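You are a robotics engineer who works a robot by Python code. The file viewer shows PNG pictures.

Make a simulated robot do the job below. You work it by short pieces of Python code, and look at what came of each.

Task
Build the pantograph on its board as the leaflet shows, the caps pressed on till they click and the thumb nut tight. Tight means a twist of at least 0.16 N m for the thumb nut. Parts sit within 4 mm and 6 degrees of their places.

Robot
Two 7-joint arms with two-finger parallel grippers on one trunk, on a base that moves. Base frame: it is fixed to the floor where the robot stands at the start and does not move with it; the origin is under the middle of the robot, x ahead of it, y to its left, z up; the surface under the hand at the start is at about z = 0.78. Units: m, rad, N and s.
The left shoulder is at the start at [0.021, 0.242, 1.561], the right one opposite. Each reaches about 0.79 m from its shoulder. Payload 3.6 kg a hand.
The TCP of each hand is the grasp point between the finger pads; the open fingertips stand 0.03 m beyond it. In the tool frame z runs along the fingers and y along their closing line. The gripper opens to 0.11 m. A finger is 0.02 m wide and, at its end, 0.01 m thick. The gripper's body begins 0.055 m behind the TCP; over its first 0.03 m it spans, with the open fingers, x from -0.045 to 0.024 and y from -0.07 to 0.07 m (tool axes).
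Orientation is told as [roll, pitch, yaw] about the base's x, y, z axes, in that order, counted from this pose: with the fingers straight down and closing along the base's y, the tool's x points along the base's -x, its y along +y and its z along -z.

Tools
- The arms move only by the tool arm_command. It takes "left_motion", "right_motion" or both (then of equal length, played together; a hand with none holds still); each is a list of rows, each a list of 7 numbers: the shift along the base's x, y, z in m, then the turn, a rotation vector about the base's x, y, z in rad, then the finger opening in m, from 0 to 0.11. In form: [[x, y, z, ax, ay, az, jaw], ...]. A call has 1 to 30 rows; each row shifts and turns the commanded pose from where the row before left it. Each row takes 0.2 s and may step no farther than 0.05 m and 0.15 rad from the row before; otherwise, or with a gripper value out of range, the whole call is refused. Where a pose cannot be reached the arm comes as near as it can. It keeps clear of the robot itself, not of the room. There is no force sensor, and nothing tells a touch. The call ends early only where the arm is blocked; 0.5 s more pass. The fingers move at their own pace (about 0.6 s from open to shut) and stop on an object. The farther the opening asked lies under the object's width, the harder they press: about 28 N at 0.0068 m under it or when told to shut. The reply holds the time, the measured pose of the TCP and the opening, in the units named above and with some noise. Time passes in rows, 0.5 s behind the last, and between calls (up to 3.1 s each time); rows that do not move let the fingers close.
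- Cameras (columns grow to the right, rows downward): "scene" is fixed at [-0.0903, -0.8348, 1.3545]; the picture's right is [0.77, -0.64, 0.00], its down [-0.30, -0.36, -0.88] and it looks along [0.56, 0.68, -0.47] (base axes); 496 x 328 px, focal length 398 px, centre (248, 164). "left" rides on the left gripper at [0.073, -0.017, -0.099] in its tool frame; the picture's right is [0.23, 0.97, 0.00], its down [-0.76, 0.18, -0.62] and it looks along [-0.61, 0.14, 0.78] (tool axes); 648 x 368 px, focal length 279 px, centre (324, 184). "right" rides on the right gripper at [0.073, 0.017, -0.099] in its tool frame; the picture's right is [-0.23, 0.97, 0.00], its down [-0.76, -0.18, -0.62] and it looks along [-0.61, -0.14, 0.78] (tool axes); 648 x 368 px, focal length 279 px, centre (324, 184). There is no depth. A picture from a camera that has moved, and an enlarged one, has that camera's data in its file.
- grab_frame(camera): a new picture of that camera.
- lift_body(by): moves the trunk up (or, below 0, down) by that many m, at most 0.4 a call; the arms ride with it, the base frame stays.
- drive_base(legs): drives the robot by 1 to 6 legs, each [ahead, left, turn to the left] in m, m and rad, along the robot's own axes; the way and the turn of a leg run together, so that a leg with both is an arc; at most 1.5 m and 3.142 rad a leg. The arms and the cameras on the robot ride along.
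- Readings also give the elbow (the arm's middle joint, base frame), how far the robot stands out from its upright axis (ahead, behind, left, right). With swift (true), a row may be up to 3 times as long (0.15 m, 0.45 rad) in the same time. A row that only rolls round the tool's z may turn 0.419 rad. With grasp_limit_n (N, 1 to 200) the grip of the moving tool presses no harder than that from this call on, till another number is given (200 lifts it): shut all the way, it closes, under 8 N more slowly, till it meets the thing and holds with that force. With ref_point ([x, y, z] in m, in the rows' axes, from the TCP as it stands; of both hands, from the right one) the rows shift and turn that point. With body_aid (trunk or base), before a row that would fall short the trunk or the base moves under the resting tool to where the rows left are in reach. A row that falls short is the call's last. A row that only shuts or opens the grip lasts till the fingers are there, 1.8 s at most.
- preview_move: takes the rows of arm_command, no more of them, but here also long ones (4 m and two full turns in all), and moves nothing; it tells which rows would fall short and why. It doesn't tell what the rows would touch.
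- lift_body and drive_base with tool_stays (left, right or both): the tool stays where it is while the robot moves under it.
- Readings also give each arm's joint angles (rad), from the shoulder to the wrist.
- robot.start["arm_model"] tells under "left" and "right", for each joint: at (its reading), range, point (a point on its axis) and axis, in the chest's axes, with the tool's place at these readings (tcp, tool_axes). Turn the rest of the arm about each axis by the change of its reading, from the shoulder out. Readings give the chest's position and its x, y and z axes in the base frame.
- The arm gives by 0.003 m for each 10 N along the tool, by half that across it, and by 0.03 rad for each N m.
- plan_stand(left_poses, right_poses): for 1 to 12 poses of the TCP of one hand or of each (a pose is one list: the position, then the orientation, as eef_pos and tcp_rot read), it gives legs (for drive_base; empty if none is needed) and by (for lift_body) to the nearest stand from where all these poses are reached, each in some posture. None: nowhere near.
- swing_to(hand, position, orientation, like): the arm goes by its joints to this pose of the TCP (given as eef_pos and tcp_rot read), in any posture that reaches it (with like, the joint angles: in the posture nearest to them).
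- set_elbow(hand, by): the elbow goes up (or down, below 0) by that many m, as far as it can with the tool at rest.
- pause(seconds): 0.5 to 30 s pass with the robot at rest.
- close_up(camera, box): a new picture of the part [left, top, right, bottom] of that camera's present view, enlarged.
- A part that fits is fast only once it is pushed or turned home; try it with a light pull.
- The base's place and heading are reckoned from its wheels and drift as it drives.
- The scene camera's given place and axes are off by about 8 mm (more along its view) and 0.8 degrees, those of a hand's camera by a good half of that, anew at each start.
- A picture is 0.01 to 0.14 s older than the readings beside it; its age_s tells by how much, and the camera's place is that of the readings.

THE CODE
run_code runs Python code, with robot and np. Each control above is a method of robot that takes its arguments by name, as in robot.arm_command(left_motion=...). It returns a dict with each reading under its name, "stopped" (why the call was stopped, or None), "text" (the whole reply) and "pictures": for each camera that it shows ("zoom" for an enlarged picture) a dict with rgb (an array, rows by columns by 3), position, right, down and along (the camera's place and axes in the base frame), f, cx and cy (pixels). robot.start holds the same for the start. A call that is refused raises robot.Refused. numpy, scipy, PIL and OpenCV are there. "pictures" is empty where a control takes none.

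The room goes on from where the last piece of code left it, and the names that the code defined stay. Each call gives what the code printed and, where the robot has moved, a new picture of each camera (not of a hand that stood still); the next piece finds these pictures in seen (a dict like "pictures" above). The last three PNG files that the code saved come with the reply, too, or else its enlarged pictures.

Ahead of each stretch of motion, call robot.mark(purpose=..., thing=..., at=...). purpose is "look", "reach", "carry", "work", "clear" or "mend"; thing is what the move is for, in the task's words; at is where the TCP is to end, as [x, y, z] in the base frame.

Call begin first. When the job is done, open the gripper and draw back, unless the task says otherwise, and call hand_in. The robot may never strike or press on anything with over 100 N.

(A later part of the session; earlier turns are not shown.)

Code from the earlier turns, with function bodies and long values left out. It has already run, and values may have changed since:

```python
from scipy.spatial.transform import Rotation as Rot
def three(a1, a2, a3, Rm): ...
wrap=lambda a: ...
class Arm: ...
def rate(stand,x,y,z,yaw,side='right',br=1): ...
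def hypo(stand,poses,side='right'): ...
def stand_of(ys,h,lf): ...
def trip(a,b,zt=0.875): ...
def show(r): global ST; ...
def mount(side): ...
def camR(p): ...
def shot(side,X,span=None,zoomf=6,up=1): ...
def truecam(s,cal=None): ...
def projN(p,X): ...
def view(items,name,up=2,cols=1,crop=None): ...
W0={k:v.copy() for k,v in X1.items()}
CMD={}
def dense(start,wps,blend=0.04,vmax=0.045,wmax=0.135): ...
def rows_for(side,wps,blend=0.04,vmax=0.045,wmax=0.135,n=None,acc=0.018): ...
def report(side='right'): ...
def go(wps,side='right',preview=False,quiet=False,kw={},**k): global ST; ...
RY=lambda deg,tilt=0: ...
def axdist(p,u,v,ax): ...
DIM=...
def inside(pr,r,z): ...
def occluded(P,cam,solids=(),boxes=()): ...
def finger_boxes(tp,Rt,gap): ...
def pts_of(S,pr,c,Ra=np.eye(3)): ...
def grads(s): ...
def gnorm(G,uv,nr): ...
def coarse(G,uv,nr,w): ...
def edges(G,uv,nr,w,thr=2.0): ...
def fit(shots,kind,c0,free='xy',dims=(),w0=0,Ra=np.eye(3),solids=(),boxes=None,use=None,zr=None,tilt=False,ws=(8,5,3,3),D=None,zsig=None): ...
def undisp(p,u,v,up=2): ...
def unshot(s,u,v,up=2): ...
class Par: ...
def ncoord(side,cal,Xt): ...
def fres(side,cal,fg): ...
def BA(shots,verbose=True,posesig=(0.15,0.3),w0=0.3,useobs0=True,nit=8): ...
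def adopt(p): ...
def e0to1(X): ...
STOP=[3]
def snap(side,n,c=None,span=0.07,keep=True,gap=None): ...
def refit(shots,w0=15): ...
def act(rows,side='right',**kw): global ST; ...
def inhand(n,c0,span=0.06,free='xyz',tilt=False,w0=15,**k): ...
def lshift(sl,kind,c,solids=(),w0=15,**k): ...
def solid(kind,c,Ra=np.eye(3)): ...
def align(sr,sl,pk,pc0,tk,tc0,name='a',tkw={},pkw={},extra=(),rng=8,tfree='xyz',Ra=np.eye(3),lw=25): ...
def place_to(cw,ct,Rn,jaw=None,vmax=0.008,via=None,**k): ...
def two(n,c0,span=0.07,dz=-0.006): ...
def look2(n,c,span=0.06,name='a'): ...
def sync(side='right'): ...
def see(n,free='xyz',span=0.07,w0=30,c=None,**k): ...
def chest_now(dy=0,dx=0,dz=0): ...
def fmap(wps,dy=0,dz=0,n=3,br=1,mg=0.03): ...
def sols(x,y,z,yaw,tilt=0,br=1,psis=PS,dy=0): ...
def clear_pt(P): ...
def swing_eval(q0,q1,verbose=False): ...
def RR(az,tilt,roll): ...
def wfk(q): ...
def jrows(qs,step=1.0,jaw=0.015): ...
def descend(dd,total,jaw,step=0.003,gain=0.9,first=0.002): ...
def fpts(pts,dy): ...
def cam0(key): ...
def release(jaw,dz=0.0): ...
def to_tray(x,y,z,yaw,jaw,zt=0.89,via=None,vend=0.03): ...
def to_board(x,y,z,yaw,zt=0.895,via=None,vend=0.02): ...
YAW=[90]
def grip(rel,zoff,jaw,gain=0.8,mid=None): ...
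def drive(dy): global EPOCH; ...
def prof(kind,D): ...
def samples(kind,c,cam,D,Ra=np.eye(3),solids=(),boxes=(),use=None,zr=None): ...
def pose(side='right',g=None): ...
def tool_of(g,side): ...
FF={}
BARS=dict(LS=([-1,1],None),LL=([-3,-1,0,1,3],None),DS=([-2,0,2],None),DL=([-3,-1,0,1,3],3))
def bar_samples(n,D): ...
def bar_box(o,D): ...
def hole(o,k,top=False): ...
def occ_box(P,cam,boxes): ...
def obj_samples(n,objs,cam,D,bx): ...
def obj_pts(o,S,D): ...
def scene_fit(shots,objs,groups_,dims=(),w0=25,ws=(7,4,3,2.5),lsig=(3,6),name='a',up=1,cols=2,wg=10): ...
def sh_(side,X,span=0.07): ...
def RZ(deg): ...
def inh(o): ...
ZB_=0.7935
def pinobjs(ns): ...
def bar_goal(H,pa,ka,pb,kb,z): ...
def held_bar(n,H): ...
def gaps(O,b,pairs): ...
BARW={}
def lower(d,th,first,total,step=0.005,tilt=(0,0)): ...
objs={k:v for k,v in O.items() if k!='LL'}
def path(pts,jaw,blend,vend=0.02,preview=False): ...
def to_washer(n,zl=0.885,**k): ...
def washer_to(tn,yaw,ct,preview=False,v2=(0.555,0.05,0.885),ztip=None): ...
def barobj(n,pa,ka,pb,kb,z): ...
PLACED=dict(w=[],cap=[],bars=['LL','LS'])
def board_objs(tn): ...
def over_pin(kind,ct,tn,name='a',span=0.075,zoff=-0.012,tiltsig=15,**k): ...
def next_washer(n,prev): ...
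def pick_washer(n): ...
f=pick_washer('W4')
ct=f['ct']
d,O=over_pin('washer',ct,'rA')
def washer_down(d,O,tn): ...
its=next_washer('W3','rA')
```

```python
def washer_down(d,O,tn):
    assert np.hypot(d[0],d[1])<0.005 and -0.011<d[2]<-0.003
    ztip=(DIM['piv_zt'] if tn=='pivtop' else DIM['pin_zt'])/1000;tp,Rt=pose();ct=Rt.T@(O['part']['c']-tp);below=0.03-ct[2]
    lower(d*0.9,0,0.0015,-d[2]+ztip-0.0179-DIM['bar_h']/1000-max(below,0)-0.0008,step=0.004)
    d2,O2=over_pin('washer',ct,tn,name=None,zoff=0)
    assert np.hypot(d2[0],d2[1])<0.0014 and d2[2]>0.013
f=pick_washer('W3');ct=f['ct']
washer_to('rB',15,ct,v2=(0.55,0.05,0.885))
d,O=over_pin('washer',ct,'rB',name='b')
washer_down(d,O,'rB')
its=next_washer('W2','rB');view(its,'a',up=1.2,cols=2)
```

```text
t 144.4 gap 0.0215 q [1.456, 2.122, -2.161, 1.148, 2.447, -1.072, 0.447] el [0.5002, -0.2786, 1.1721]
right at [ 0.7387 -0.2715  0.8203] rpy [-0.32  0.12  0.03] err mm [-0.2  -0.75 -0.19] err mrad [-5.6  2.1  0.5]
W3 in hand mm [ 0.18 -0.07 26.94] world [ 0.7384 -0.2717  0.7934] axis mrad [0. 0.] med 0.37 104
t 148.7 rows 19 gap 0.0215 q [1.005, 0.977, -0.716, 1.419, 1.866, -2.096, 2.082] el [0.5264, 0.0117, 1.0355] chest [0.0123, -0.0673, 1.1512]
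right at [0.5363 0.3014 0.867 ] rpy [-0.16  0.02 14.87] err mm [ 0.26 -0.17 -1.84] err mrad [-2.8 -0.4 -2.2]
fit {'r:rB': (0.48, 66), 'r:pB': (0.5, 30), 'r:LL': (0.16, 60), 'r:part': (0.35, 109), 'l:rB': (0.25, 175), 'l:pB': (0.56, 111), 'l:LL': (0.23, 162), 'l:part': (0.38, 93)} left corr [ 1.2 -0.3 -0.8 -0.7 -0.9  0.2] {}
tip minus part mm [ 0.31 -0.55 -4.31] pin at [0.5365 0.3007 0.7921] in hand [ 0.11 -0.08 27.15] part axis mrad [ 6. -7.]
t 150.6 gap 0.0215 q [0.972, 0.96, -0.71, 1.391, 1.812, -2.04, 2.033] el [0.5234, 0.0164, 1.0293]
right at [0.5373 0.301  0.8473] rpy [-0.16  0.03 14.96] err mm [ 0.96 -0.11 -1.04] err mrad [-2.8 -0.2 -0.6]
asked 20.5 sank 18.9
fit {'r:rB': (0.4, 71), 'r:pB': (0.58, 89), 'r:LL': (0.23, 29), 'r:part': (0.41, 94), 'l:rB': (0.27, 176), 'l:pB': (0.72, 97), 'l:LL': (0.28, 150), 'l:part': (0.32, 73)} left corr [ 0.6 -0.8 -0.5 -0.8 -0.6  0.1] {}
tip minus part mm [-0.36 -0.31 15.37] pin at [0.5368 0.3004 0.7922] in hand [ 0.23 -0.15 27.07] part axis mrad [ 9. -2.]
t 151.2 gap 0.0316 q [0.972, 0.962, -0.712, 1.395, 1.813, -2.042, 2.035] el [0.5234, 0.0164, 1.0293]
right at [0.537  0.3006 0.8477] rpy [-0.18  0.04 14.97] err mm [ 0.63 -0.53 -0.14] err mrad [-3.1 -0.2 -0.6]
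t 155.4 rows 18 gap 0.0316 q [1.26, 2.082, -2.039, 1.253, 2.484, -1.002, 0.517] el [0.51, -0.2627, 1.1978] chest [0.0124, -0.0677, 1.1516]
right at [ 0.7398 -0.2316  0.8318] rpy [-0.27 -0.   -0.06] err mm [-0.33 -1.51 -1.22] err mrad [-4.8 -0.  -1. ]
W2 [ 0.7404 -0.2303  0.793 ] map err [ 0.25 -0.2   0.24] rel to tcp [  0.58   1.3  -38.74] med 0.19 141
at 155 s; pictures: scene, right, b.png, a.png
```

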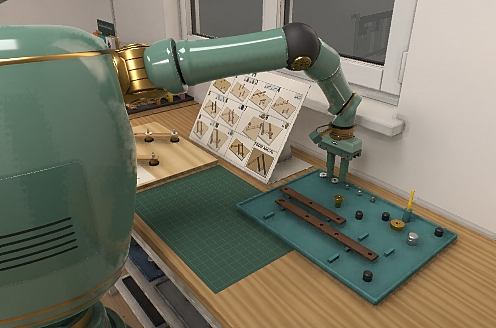

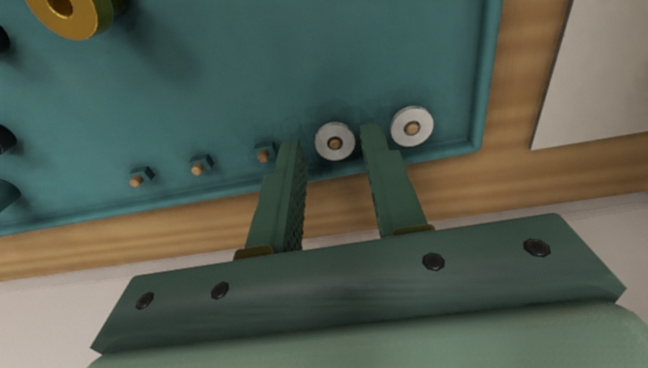

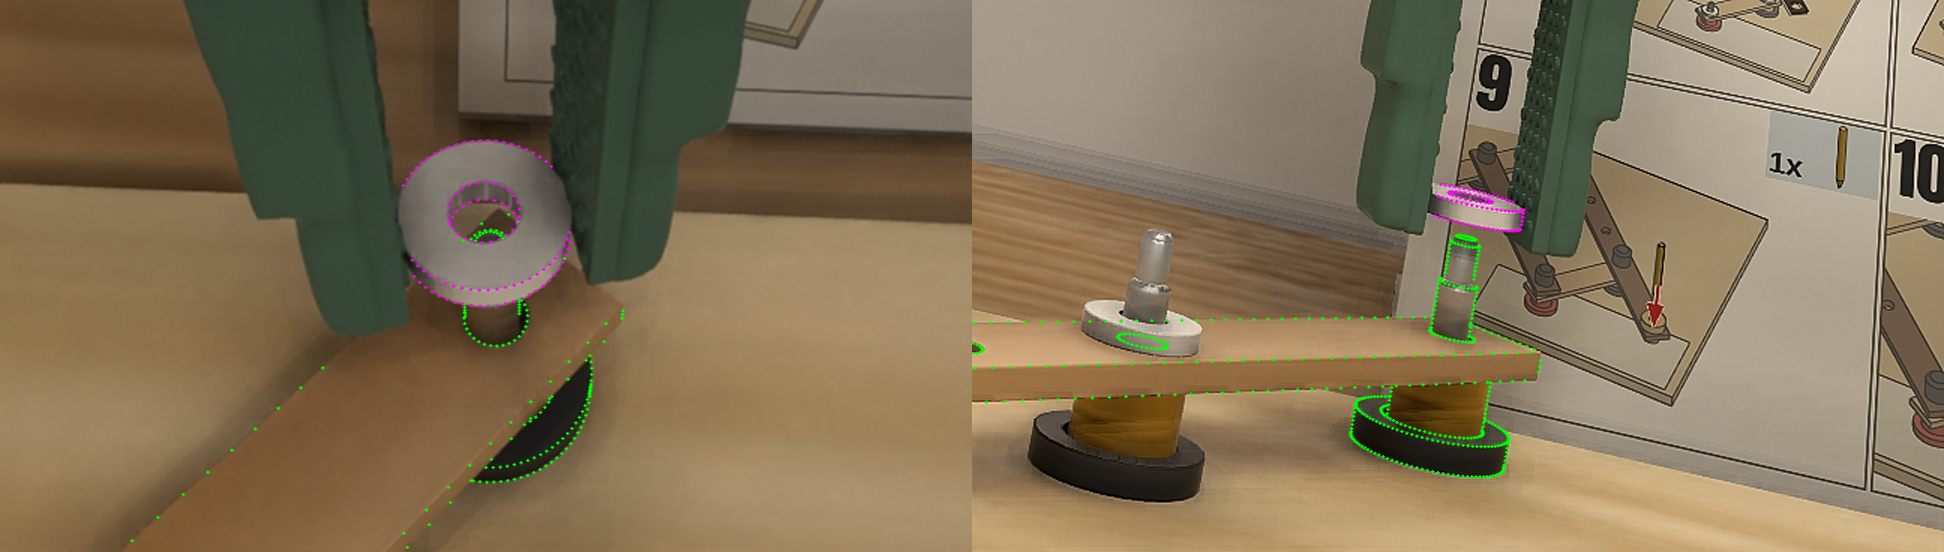

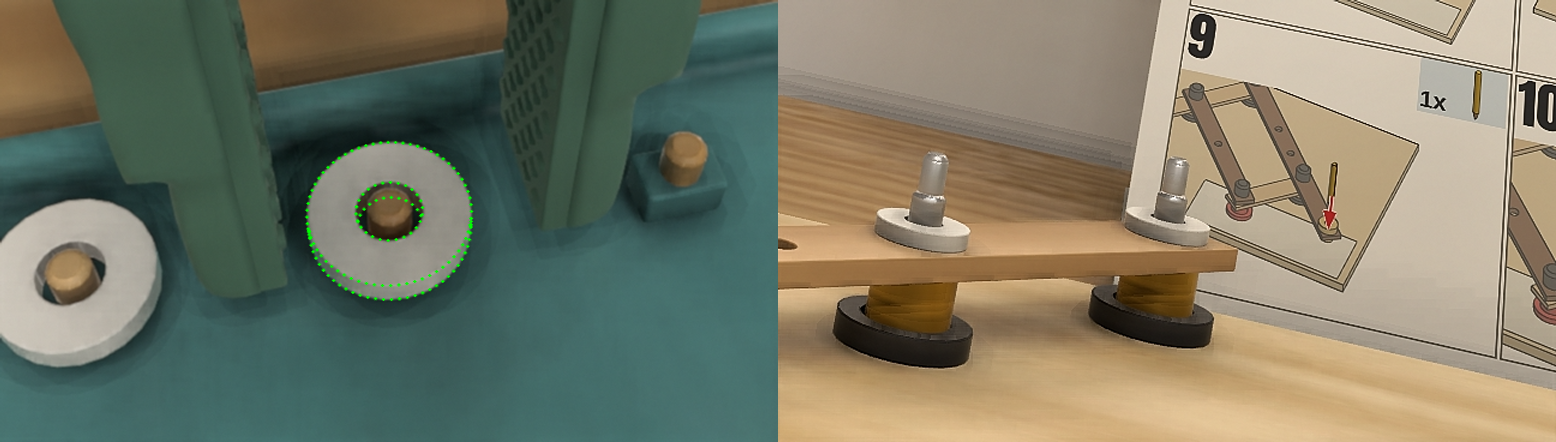

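```python
def boxpts(lo,hi,n=(3,7,3)): return np.array(np.meshgrid(*[np.linspace(a,b,k) for a,b,k in zip(lo,hi,n)])).reshape(3,-1).T
HP=np.vstack([boxpts([-0.026,-0.071,-0.105],[0.026,0.071,-0.055],(5,9,5)),boxpts([-0.045,-0.03,-0.105],[-0.02,0.03,-0.055]),boxpts([0.055,-0.005,-0.135],[0.11,0.045,-0.08],(4,4,4)),boxpts([-0.012,-0.04,-0.055],[0.012,0.04,0.005]),boxpts([-0.01,-0.03,0.0],[0.01,0.03,0.03])]+[np.array([[r*np.cos(a),r*np.sin(a),z] for a in np.linspace(0,6.28,16)]) for r,z in[(0.042,-0.125),(0.045,-0.155),(0.052,-0.19),(0.045,-0.22)]])
PENCIL=[True]
def clearance(rows,extra=None):
    p=CMD['right'][0].copy();Rm=CMD['right'][1];Pn=HP if extra is None else np.vstack([HP,extra]);best={}
    for row in rows:
        for k in range(3):
            p=p+np.array(row[:3])/3;Rm=Rot.from_rotvec(np.array(row[3:6])/3).as_matrix()@Rm;P=p+Pn@Rm.T
            a=np.array([0.587,0.782]);b=np.array([0.742,1.045]);u=np.clip(((P[:,[0,2]]-a)@(b-a))/((b-a)@(b-a)),0,1)
            dl=np.hypot(np.linalg.norm(P[:,[0,2]]-(a+u[:,None]*(b-a)),axis=1),np.maximum(0,np.maximum(-0.112-P[:,1],P[:,1]-0.322)))
            ds=np.linalg.norm(np.maximum(0,np.c_[0.796-P[:,0],-0.342-P[:,1],np.abs(P[:,2]-0.9625)-0.013]),axis=1)
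            dp=np.hypot(np.hypot(P[:,0]-0.732,P[:,1]+0.458),np.maximum(0,P[:,2]-0.872))-0.004 if PENCIL[0] else np.array([9])
            lp=CMD['left'][0];dh=np.linalg.norm(np.maximum(0,np.abs(P-(lp+[-0.06,0,0.03]))-[0.09,0.08,0.07]),axis=1)
            for n,dv in(('leaflet',dl),('sill',ds),('pencil',dp),('left',dh)): best[n]=min(best.get(n,9),float(dv.min()))
    return {k:round(v,3) for k,v in best.items()}
def path(pts,jaw,blend,vend=0.02,preview=False,extra=None,minc=0.007):
    wps=[(p[:3],RY(p[3]),CMD['right'][2] if i==0 else jaw) for i,p in enumerate(pts)];vm=[0.045]*(len(wps)-1)+[vend]
    rows=rows_for('right',wps,blend=blend,vmax=vm);cl=clearance(rows,extra);print(len(rows),'rows, clearance',cl)
    if len(rows)>30: raise Exception('rows %d'%len(rows))
    if preview: return robot.preview_move(right_motion=rows)['text']
    if min(cl.values())<minc: raise Exception('too close')
    r=go(wps,blend=blend,vmax=vm)
    if r is None: raise Exception('not in reach')
    YAW[0]=pts[-1][3];STOP[0]+=1;return r
def to_washer(n,zl=0.885,**k):
    tp=CMD['right'][0];y0=YAW[0];x,y=W0[n][:2];f=lambda t:y0*(1-t);ye=min(y,-0.215)
    robot.mark(purpose='reach',thing='washer',at=[float(x),float(y),0.821])
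    return path([(tp[0],tp[1],zl,y0),(0.53,0.02,0.88,f(0.45)),(0.585,-0.19,0.865,f(0.9)),(0.71,ye,0.85,0),(x,y,0.846,0),(x,y,0.833,0)],0.031,[0.02,0.1,0.05,0.02,0.008],**k)
def washer_to(tn,yaw,ct,preview=False,v2=(0.52,0.03,0.885)):
    tp=CMD['right'][0];t=np.r_[W0[tn][:2],ZB_+DIM['pin_zt']/1000+0.005]-RY(yaw)@ct
    if not preview: robot.mark(purpose='carry',thing='washer',at=[float(t[0]),float(t[1]),0.849])
    return path([(tp[0],tp[1],0.846,0),(0.71,min(tp[1],-0.215),0.853,0),(0.585,-0.19,0.872,yaw*0.12),(*v2,yaw*0.55),(t[0],t[1],0.888,yaw),(*t,yaw)],CMD['right'][2],[0.01,0.02,0.05,0.1,0.012],preview=preview)
f=pick_washer('W2');ct=f['ct']
for yw in[0,20,160]: print(yw,washer_to('rR',yw,ct,True))
```

```text
t 157.0 gap 0.0212 q [1.281, 2.059, -2.072, 1.237, 2.487, -0.983, 0.508] el [0.5153, -0.2596, 1.1894]
right at [ 0.7399 -0.23    0.8225] rpy [-0.29 -0.01 -0.07] err mm [-0.75 -0.97 -0.22] err mrad [-5.1 -0.2 -1.3]
W2 in hand mm [-0.04 -0.12 28.77] world [ 0.7399 -0.2303  0.7938] axis mrad [0. 0.] med 0.44 103
19 rows, clearance {'leaflet': 0.022, 'sill': 0.012, 'pencil': 0.154, 'left': 0.057}
0 every row is in reach
19 rows, clearance {'leaflet': 0.022, 'sill': 0.012, 'pencil': 0.154, 'left': 0.05}
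20 every row is in reach
26 rows, clearance {'leaflet': 0.024, 'sill': 0.012, 'pencil': 0.154, 'left': 0.119}
160 every row is in reach
at 157 s; pictures: scene, right, 712_zoom.png
```

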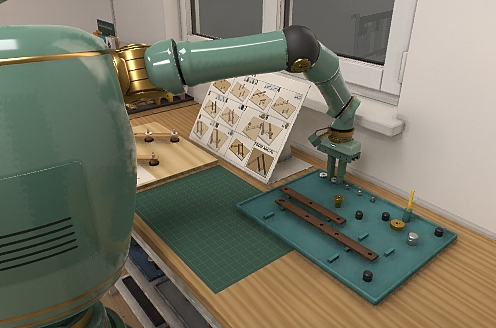

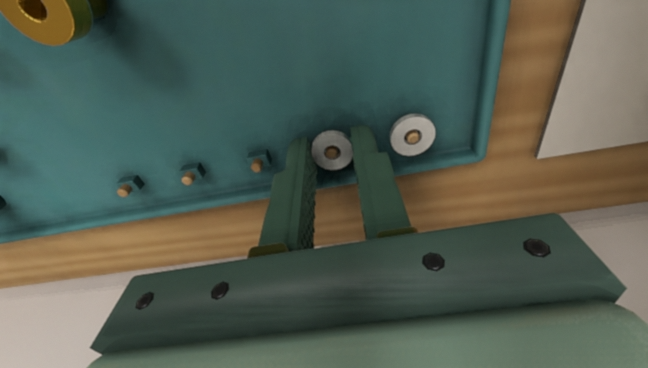

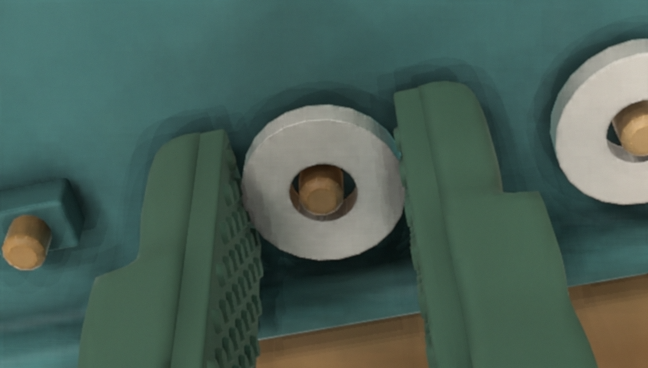

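```python
washer_to('rR',8,ct)
d,O=over_pin('washer',ct,'rR',name='b')
washer_down(d,O,'rR')
its=next_washer('W1','rR');view(its,'a',up=1.2,cols=2)
```

```text
19 rows, clearance {'leaflet': 0.022, 'sill': 0.012, 'pencil': 0.154, 'left': 0.052}
t 161.3 rows 19 gap 0.0211 q [1.004, 0.92, -0.937, 2.059, 1.963, -2.196, 2.988] el [0.512, 0.0237, 1.0187] chest [0.0123, -0.0673, 1.151]
right at [0.3327 0.2478 0.8717] rpy [0.   0.18 7.65] err mm [ 2.29 -0.72  1.02] err mrad [-0.4  3.1 -6.1]
fit {'r:rR': (0.51, 125), 'r:pR': (0.48, 41), 'r:LS': (0.37, 70), 'r:part': (0.45, 108), 'l:rR': (0.3, 75), 'l:pR': (0.42, 109), 'l:LS': (0.42, 173), 'l:part': (0.77, 85)} left corr [ 0.3  0.2 -0.3 -0.4 -0.9  0.8] {}
tip minus part mm [-1.28  1.27 -6.59] pin at [0.3313 0.249  0.7926] in hand [ 0.04 -0.07 29.08] part axis mrad [ 12. -17.]
t 162.9 gap 0.0211 q [0.942, 0.897, -0.935, 2.03, 1.869, -2.147, 2.936] el [0.5081, 0.0207, 1.0004]
right at [0.3294 0.249  0.8477] rpy [-0.    0.11  7.65] err mm [ 0.13 -0.64  1.68] err mrad [-0.3  1.9 -6.1]
asked 24.7 sank 23.8
fit {'r:rR': (0.57, 111), 'r:pR': (0.69, 96), 'r:LS': (0.29, 29), 'r:part': (0.49, 82), 'l:rR': (0.25, 175), 'l:pR': (0.46, 103), 'l:LS': (0.29, 122), 'l:part': (0.64, 70)} left corr [ 0.   0.2 -0.5 -0.8 -1.3  0.3] {}
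tip minus part mm [ 0.48  0.03 17.54] pin at [0.3297 0.249  0.7929] in hand [ 0.16 -0.02 28.91] part axis mrad [  8. -14.]
t 163.4 gap 0.0314 q [0.944, 0.895, -0.937, 2.028, 1.869, -2.147, 2.936] el [0.5081, 0.0207, 1.0004]
right at [0.3295 0.2492 0.8476] rpy [-0.04  0.08  7.66] err mm [ 0.2  -0.44  2.11] err mrad [-1.   1.3 -5.9]
19 rows, clearance {'leaflet': 0.016, 'sill': 0.012, 'pencil': 0.178, 'left': 0.051}
t 167.7 rows 19 gap 0.0313 q [1.23, 2.047, -1.95, 1.309, 2.412, -1.016, 0.656] el [0.5181, -0.2541, 1.1975] chest [0.0124, -0.0675, 1.1509]
right at [ 0.74   -0.1895  0.8326] rpy [-0.14  0.11 -0.06] err mm [ 0.19 -1.29 -0.38] err mrad [-2.4  2.  -1.1]
W1 [ 0.7408 -0.188   0.7941] map err [1.04 0.3  1.26] rel to tcp [  0.85   1.59 -38.55] med 0.23 143
at 168 s; pictures: scene, right, b.png, a.png
```

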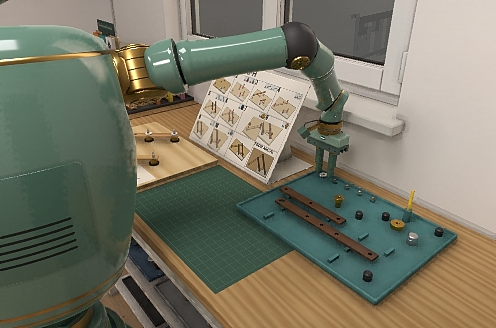

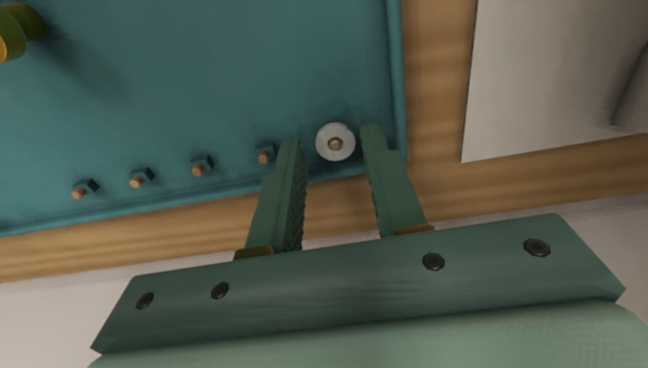

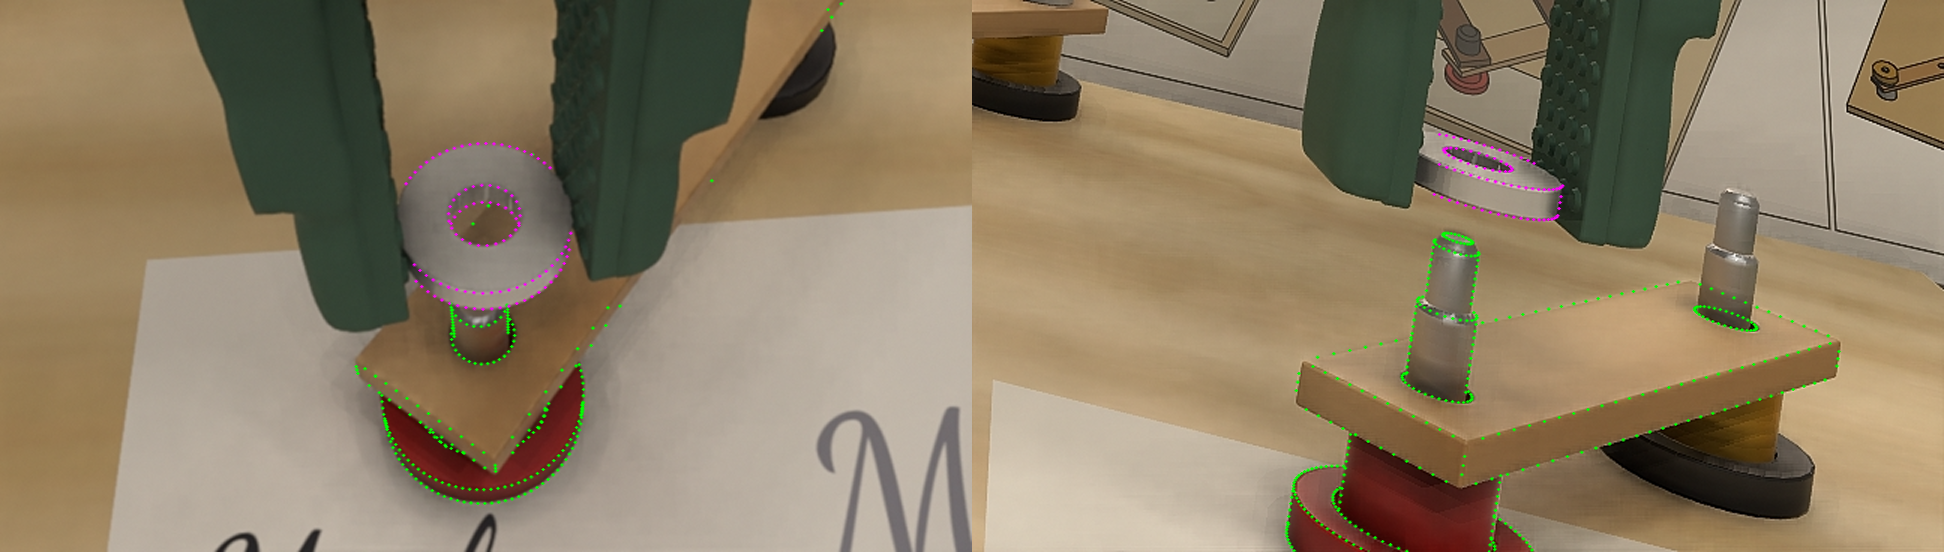

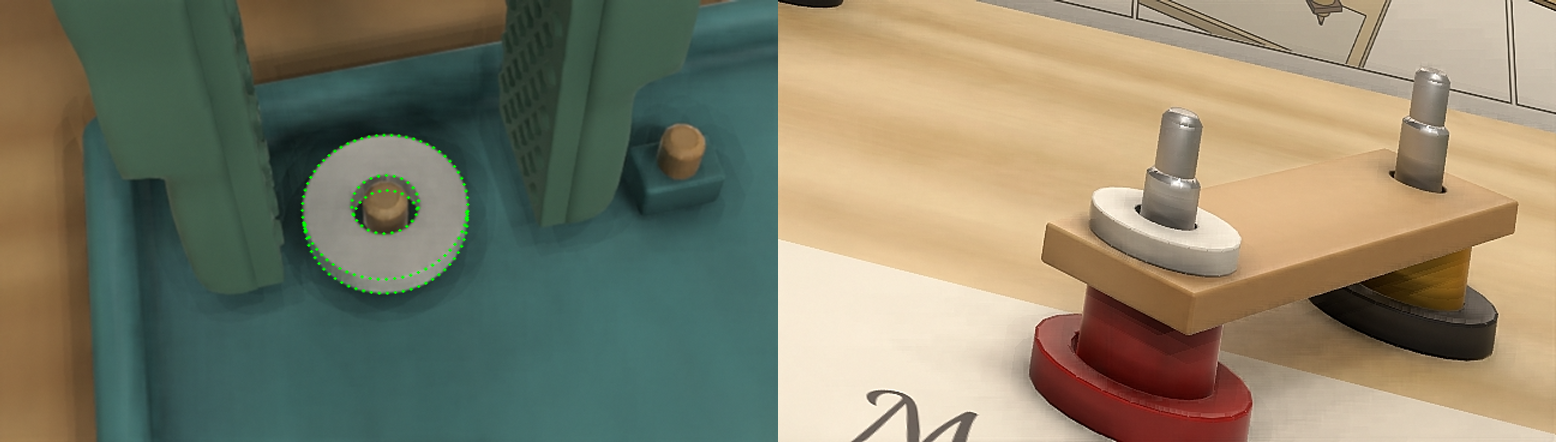

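```python
f=pick_washer('W1');ct=f['ct']
washer_to('rC',12,ct)
d,O=over_pin('washer',ct,'rC',name='b')
```

```text
t 169.4 gap 0.0213 q [1.246, 2.025, -1.981, 1.288, 2.417, -0.997, 0.644] el [0.5199, -0.2487, 1.1908]
right at [ 0.7409 -0.1885  0.8234] rpy [-0.22  0.12 -0.04] err mm [ 0.47 -1.54  0.41] err mrad [-3.8  2.1 -0.7]
W1 in hand mm [ 0.98 -0.02 28.98] world [ 0.7399 -0.1886  0.7944] axis mrad [0. 0.] med 0.41 106
17 rows, clearance {'leaflet': 0.017, 'sill': 0.013, 'pencil': 0.176, 'left': 0.13}
t 173.2 rows 17 gap 0.0213 q [0.703, 1.183, -0.668, 2.171, 1.93, -2.053, 2.672] el [0.5454, -0.0606, 1.0459] chest [0.0134, -0.0692, 1.1515]
right at [0.4    0.1905 0.8709] rpy [-0.25  0.41 11.88] err mm [ 1.78 -0.35 -0.03] err mrad [-5.8  6.1 -2. ]
fit {'r:rC': (0.26, 66), 'r:pC': (0.45, 29), 'r:LS': (0.34, 62), 'r:part': (0.4, 105), 'l:rC': (0.45, 76), 'l:pC': (0.28, 100), 'l:LS': (0.42, 149), 'l:part': (0.43, 76)} left corr [-0.1  0.1 -1.2 -0.  -0.6 -0.5] {}
tip minus part mm [-1.73  0.7  -6.01] pin at [0.3974 0.1908 0.7918] in hand [ 0.73 -0.08 29.63] part axis mrad [1. 9.]
at 173 s; pictures: scene, right, b.png
```

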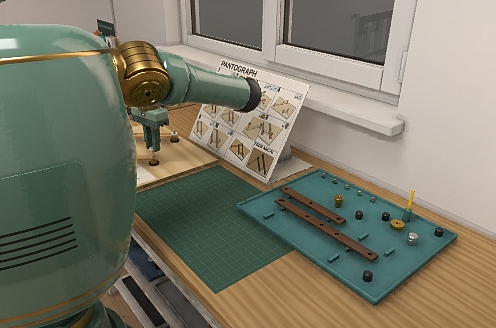

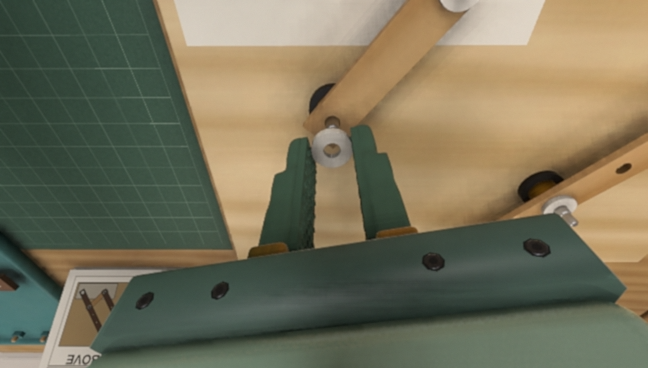

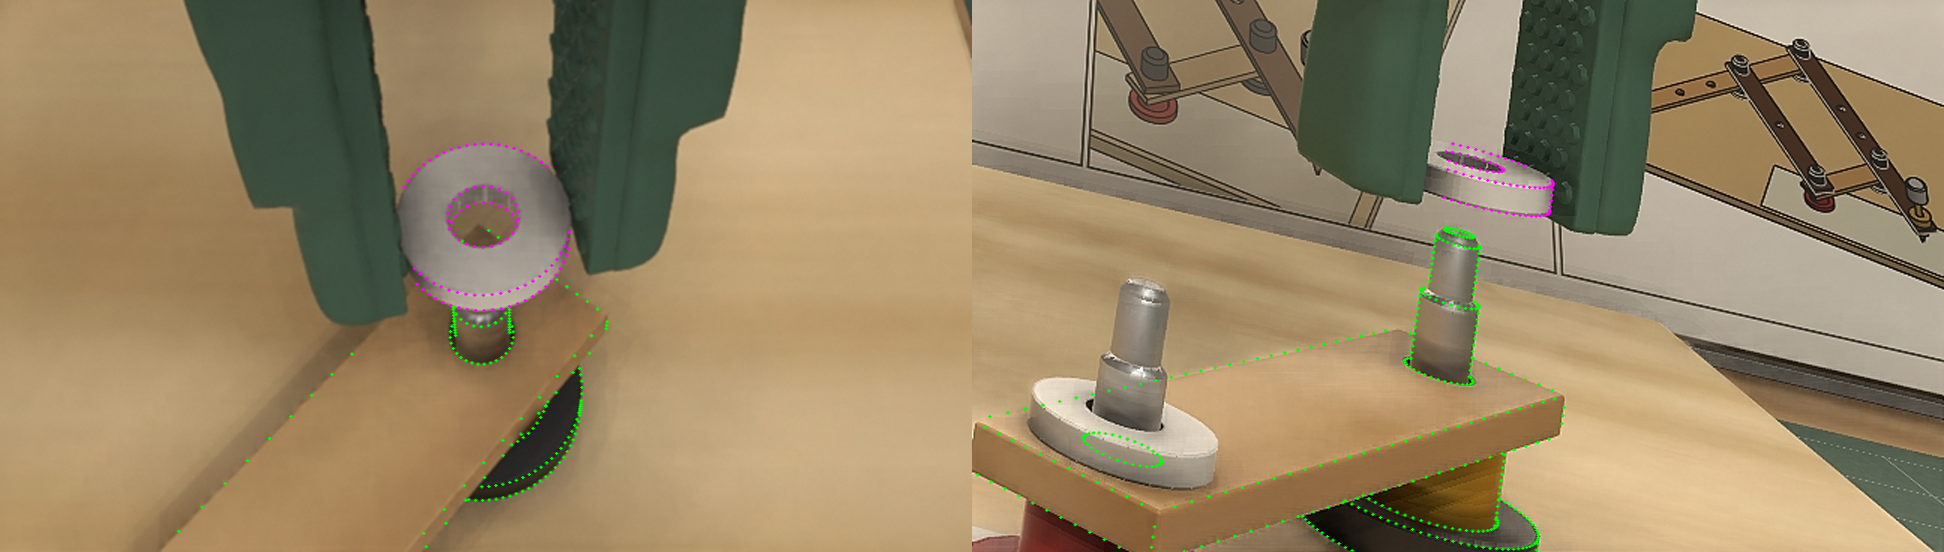

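```python
washer_down(d,O,'rC')
release(0.031,-0.0003);PLACED['w'].append('rC')
c=BARW['DL']['c']+[0.0005,0,0];tp=CMD['right'][0]
robot.mark(purpose='reach',thing='long dark bar',at=[float(c[0]),float(c[1]),0.824])
path([(tp[0],tp[1],0.882,12),(0.51,0.0,0.88,-25),(0.545,-0.2,0.865,-68),(c[0],c[1],0.853,-90.45),(c[0],c[1],0.824,-90.45)],0.036,[0.02,0.1,0.08,0.012])
def at_bar(n):
    tp,Rt=pose();o=dict(BARW[n]);ks={'DL':(-1,1),'DS':(-0.8,0.8)}[n]
    ss=[sh_('right',hole(o,k,True),0.07) for k in ks]
    O,D=scene_fit(ss,{n:o},[([n],[2,2,2,3,3,10])],w0=20,name=None);O[n]['held']=True
    print(n,O[n]['c'],np.degrees(np.arctan2(O[n]['Ra'][1,0],O[n]['Ra'][0,0])).round(2),'rel',((O[n]['c']-tp)*1000).round(2))
    return O,ss
O,ss=at_bar('DL')
view([(ss[1],[]),(sh_('left',np.r_[(W0['rC'][:2]+W0['rR'][:2])/2,0.82],0.07),[])],'a',up=1.2,cols=2)
```

```text
t 174.9 gap 0.0213 q [0.653, 1.148, -0.679, 2.142, 1.836, -2.002, 2.632] el [0.5414, -0.0594, 1.0304]
right at [0.3972 0.1922 0.8474] rpy [-0.14  0.44 11.96] err mm [0.51 0.73 1.19] err mrad [-3.9  7.  -0.7]
asked 24.7 sank 23.2
fit {'r:rC': (0.34, 68), 'r:pC': (0.76, 101), 'r:LS': (0.32, 34), 'r:part': (0.36, 86), 'l:rC': (0.42, 121), 'l:pC': (0.5, 84), 'l:LS': (0.41, 123), 'l:part': (0.47, 62)} left corr [-0.1 -0.2 -0.6 -0.1 -0.7  0.2] {}
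tip minus part mm [ 0.65 -0.38 17.92] pin at [0.3969 0.1915 0.7924] in hand [ 0.78 -0.11 29.58] part axis mrad [-5.  4.]
t 175.5 gap 0.0316 q [0.651, 1.15, -0.681, 2.145, 1.834, -2.0, 2.634] el [0.5414, -0.0594, 1.0304]
right at [0.3967 0.1919 0.8473] rpy [-0.12  0.44 11.97] err mm [0.01 0.45 1.39] err mrad [-3.7  7.  -0.6]
19 rows, clearance {'leaflet': 0.051, 'sill': 0.178, 'pencil': 0.142, 'left': 0.128}
t 179.8 rows 19 gap 0.0363 q [1.121, 2.508, -2.377, 1.843, 2.346, -0.464, 1.733] el [0.4119, -0.333, 1.2736] chest [0.0133, -0.0693, 1.1511]
right at [ 0.5407 -0.3507  0.8234] rpy [ -0.22   0.01 -90.61] err mm [ 1.14  0.6  -0.62] err mrad [ 0.1  3.9 -2.8]
fit {'r:DL': (0.57, 196)} left corr [0. 0. 0. 0. 0. 0.] {}
DL [ 0.5403 -0.3502  0.7963] 89.63 rel [ -0.43   0.54 -27.12]
at 180 s; pictures: scene, right, a.png
```

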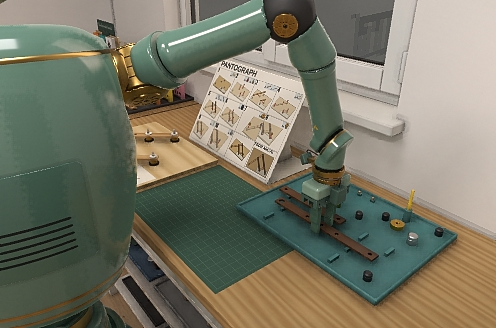

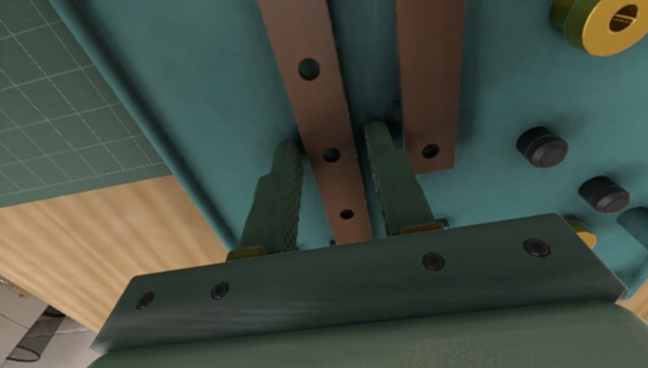

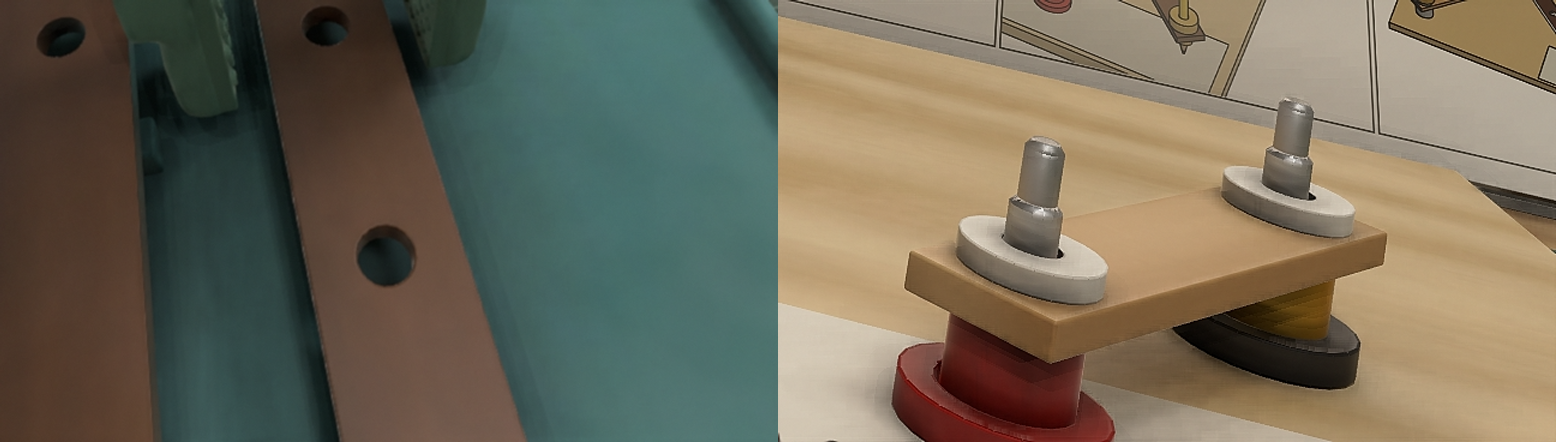

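```python
act([[-0.0004,0,0,0,0,0,0.018]])
O,ss=at_bar('DL');H=inh(O['DL'])
tcp,Rn,yw=bar_goal(H,W0['rB'],-3,W0['rC'],1,0.843);print(tcp,yw)
def barpts(n,H):
    L=BARS[n][0][-1]*0.0442+0.014;return H['ct']+boxpts([-L,-0.0125,0],[L,0.0125,0.006],(15,2,2))@H['Rt'].T
tp=CMD['right'][0]
robot.mark(purpose='carry',thing='long dark bar',at=[float(tcp[0]),float(tcp[1]),0.849])
pts=[(tp[0],tp[1],0.853,-90.45),(0.53,-0.10,0.885,-62),(0.475,0.08,0.897,-22),(tcp[0],tcp[1],0.895,yw),(*tcp,yw)]
path(pts,0.018,[0.015,0.1,0.08,0.012],extra=barpts('DL',H),minc=0.015)
def all_objs(ns):
    o={}
    for n in ns:
        for k,v in board_objs(n).items(): o[k+n if k=='w' else k]=v
    return o
objs=all_objs(['rB','rC']);st=list(objs);objs['DL']=held_bar('DL',H)
ss=[sh_('right',hole(objs['DL'],k)-[0,0,0.015],0.09) for k in(1,-1)]+[sh_('left',hole(objs['DL'],k)-[0,0,0.015],0.07) for k in(-3,1)]
GDL=[(st,[3,3,2,0,0,6]),(['rB','pB','wrB'],[.5,.5,0,0,0,0])]+[([n],[.6,.6,.15,0,0,4 if 'bar' in objs[n] else 0]) for n in st if n[0]!='r']+[(['DL'],[2,2,2,8,10,8])]
O,D=scene_fit(ss,objs,GDL,up=1.5)
d,th=gaps(O,'DL',[(-3,'pB'),(1,'pC')])
```

```text
t 180.3 gap 0.0243 q [1.122, 2.508, -2.379, 1.843, 2.344, -0.463, 1.731] el [0.4137, -0.3317, 1.2698]
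right at [ 0.5402 -0.3512  0.823 ] rpy [ -0.23  -0.01 -90.61] err mm [ 1.03  0.08 -1.04] err mrad [-0.1  4.  -2.8]
fit {'r:DL': (0.44, 157)} left corr [0. 0. 0. 0. 0. 0.] {}
DL [ 0.5402 -0.3513  0.7961] 89.54 rel [ -0.05  -0.03 -26.86]
in hand [-0.03  0.06 26.86] rot mrad [  -0.4    3.3 3139. ]
[0.4321 0.2184 0.8699] 38.50650667593688
23 rows, clearance {'leaflet': 0.013, 'sill': 0.186, 'pencil': 0.142, 'left': 0.175}
Traceback (most recent call last):
  File "code89", line 10, in <module>
    path(pts,0.018,[0.015,0.1,0.08,0.012],extra=barpts('DL',H),minc=0.015)
    ~~~~^^^^^^^^^^^^^^^^^^^^^^^^^^^^^^^^^^^^^^^^^^^^^^^^^^^^^^^^^^^^^^^^^^
  File "code85", line 22, in path
    if min(cl.values())<minc: raise Exception('too close')
                              ^^^^^^^^^^^^^^^^^^^^^^^^^^^^
Exception: too close
at 180 s; pictures: scene, right, 789_zoom.png, 791_zoom.png
```

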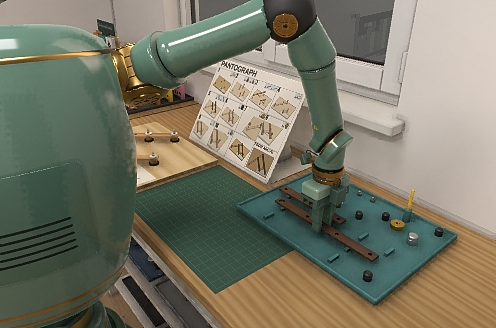

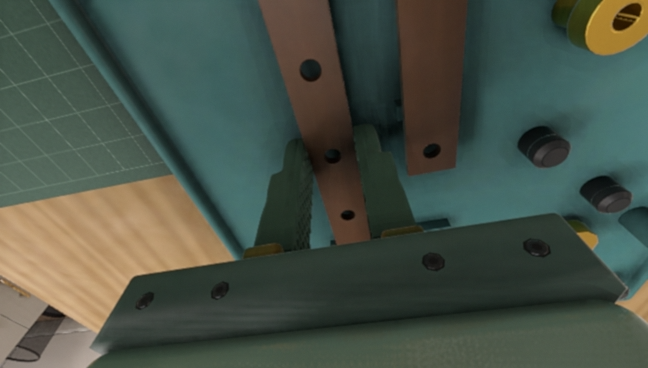

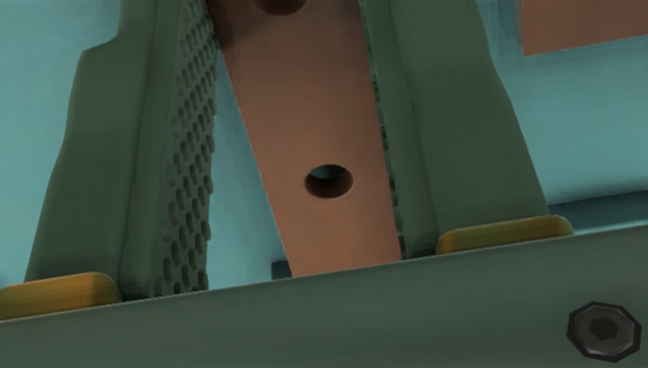

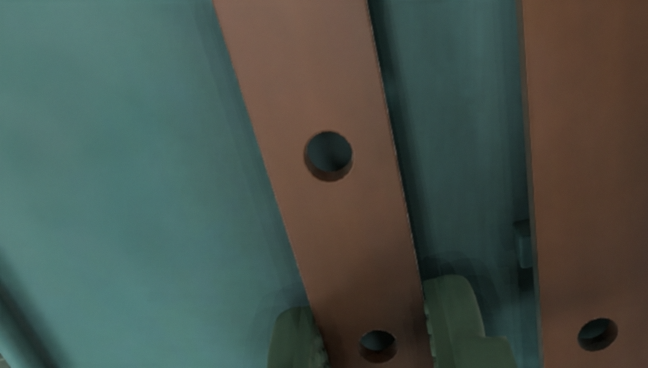

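```python
tp=CMD['right'][0]
pts=[(tp[0],tp[1],0.853,-90.45),(0.52,-0.10,0.885,-70),(0.465,0.09,0.897,-32),(tcp[0],tcp[1],0.895,yw),(*tcp,yw)]
print(path(pts,0.018,[0.015,0.1,0.08,0.012],extra=barpts('DL',H),minc=0.015,preview=True))
```

```text
24 rows, clearance {'leaflet': 0.031, 'sill': 0.186, 'pencil': 0.142, 'left': 0.174}
every row is in reach
at 180 s; pictures: scene
```

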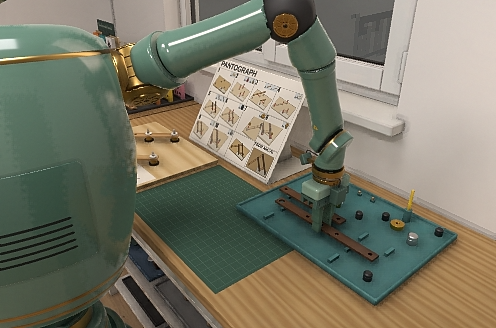

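```python
robot.mark(purpose='carry',thing='long dark bar',at=[float(tcp[0]),float(tcp[1]),0.844])
r=path(pts,0.018,[0.015,0.1,0.08,0.012],extra=barpts('DL',H),minc=0.015)
def all_objs(ns):
    o={}
    for n in ns:
        for k,v in board_objs(n).items(): o[k+n if k=='w' else k]=v
    return o
objs=all_objs(['rB','rC']);st=list(objs);objs['DL']=held_bar('DL',H);print(st)
ss=[sh_('right',hole(objs['DL'],k)-[0,0,0.015],0.09) for k in(1,-1)]+[sh_('left',hole(objs['DL'],k)-[0,0,0.015],0.07) for k in(-3,1)]
GDL=[(st,[3,3,2,0,0,6]),(['rB','pB','wrB'],[.5,.5,0,0,0,0])]+[([n],[.6,.6,.15,0,0,4 if 'bar' in objs[n] else 0]) for n in st if n[0]!='r']+[(['DL'],[2,2,2,8,10,8])]
O,D=scene_fit(ss,objs,GDL,up=1.5); d,th=gaps(O,'DL',[(-3,'pB'),(1,'pC')]);H2=inh(O['DL'])
```

```text
24 rows, clearance {'leaflet': 0.031, 'sill': 0.186, 'pencil': 0.142, 'left': 0.174}
t 185.5 rows 24 gap 0.0243 q [-0.637, 2.297, 0.209, 2.012, 2.025, -0.857, 1.672] el [0.5126, 0.0375, 1.27] chest [0.0126, -0.0667, 1.1502]
right at [0.4333 0.2191 0.8698] rpy [-0.27  0.17 38.1 ] err mm [ 1.26  0.69 -0.09] err mrad [-5.6 -0.6 -7.1]
['rB', 'pB', 'LL', 'wrB', 'rC', 'pC', 'LS', 'wrC']
fit {'r:LS': (0.1, 18), 'r:DL': (0.37, 181), 'l:rB': (0.29, 175), 'l:pB': (0.48, 104), 'l:LL': (0.31, 128), 'l:wrB': (0.31, 119), 'l:DL': (0.2, 289), 'l:rC': (0.78, 85), 'l:pC': (0.26, 96), 'l:LS': (0.5, 126), 'l:wrC': (0.83, 120)} left corr [ 1.3 -0.6  0.3 -0.4 -3.2  0.4] {}
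pB tip minus hole mm [-0.87  0.07 -5.83]  pin at [0.5364 0.3014 0.7931]
pC tip minus hole mm [-0.99 -1.21 -6.53]  pin at [0.3976 0.1904 0.7931]
shift mm [-0.78 -0.75 -6.18] turn mrad 5.3 bar tilt mrad (along,across) [3.9 2. ]
in hand [-0.    0.09 26.95] rot mrad [   1.4    4.3 3137.5]
at 185 s; pictures: scene, right, a.png
```

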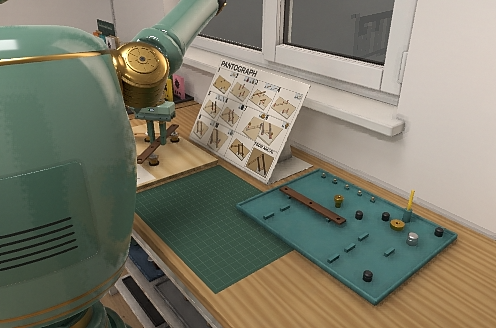

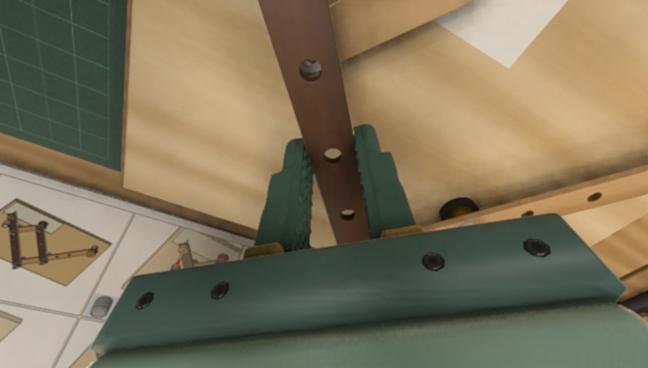

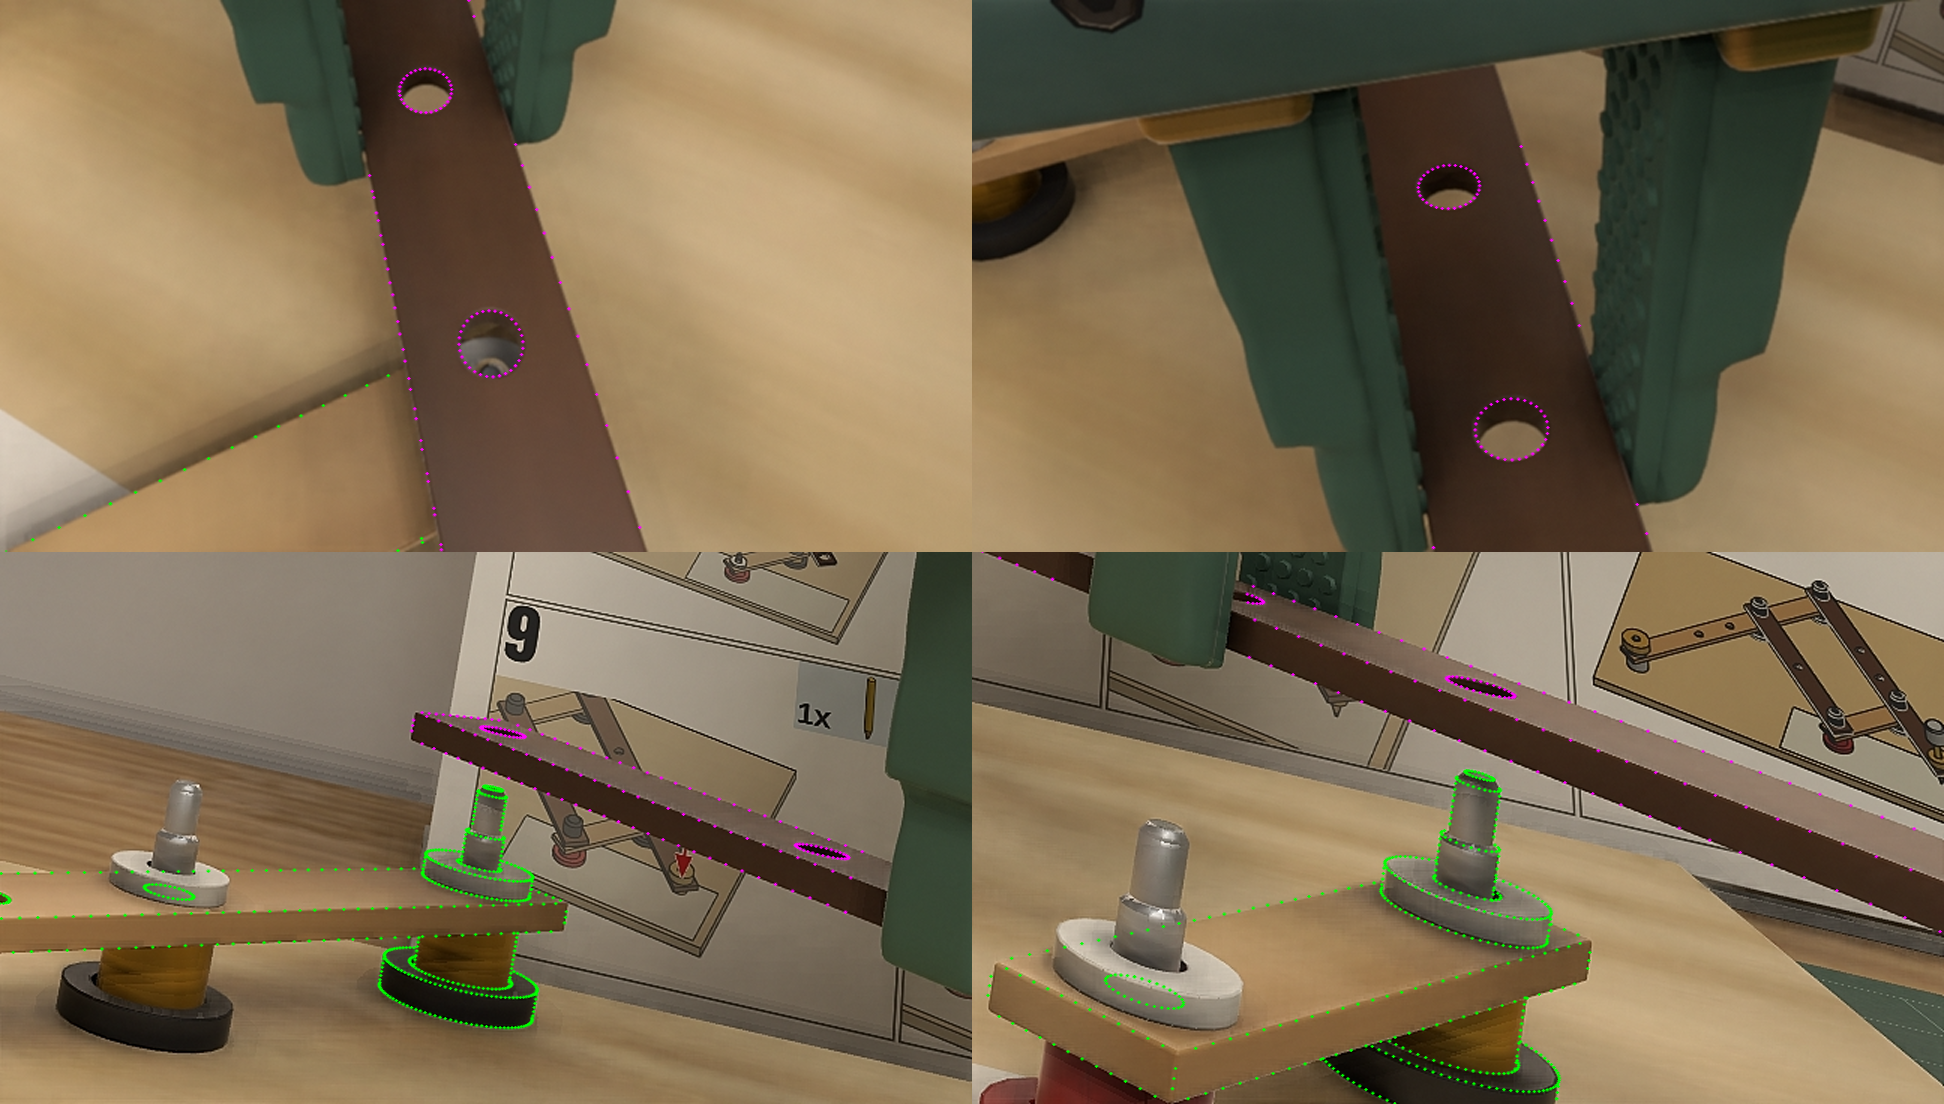

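```python
s=sh_('right',hole(O['DL'],1),0.03);cam=truecam(s)
a=np.linspace(0,2*np.pi,24,endpoint=False);circ=lambda c,r:c+np.c_[r*np.cos(a),r*np.sin(a),0*a]
tip=O['pC']['c']+[0,0,DIM['pin_zt']/1000]
view([(s,[(projN(cam,circ(tip,0.0022)),(0,255,0)),(projN(cam,circ(tip-[0,0,0.0094],0.0039)),(0,255,255)),(projN(cam,circ(hole(O['DL'],1),0.00458)),(255,0,255)),(projN(cam,circ(hole(O['DL'],1,True),0.00458)),(255,0,255))])],'a',up=2.5)
ss2=[sh_('right',hole(objs['DL'],k)-[0,0,0.015],0.12) for k in(1,-1)]+[sh_('left',hole(objs['DL'],k)-[0,0,0.015],0.07) for k in(-3,1)]
O2,D=scene_fit(ss2,O,GDL,name=None); d2,th2=gaps(O2,'DL',[(-3,'pB'),(1,'pC')])
```

```text
fit {'r:LS': (0.13, 18), 'r:DL': (0.25, 231), 'l:rB': (0.29, 175), 'l:pB': (0.43, 104), 'l:LL': (0.3, 128), 'l:wrB': (0.28, 119), 'l:DL': (0.2, 288), 'l:rC': (0.62, 85), 'l:pC': (0.26, 96), 'l:LS': (0.41, 127), 'l:wrC': (0.82, 120)} left corr [ 1.4 -0.5  0.1  0.  -3.   0.4] {}
pB tip minus hole mm [-0.76  0.08 -5.8 ]  pin at [0.5366 0.3014 0.793 ]
pC tip minus hole mm [-0.96 -1.23 -6.51]  pin at [0.3977 0.1904 0.793 ]
shift mm [-0.72 -0.76 -6.15] turn mrad 5.1 bar tilt mrad (along,across) [3.8 1.5]
at 185 s; pictures: a.png
```

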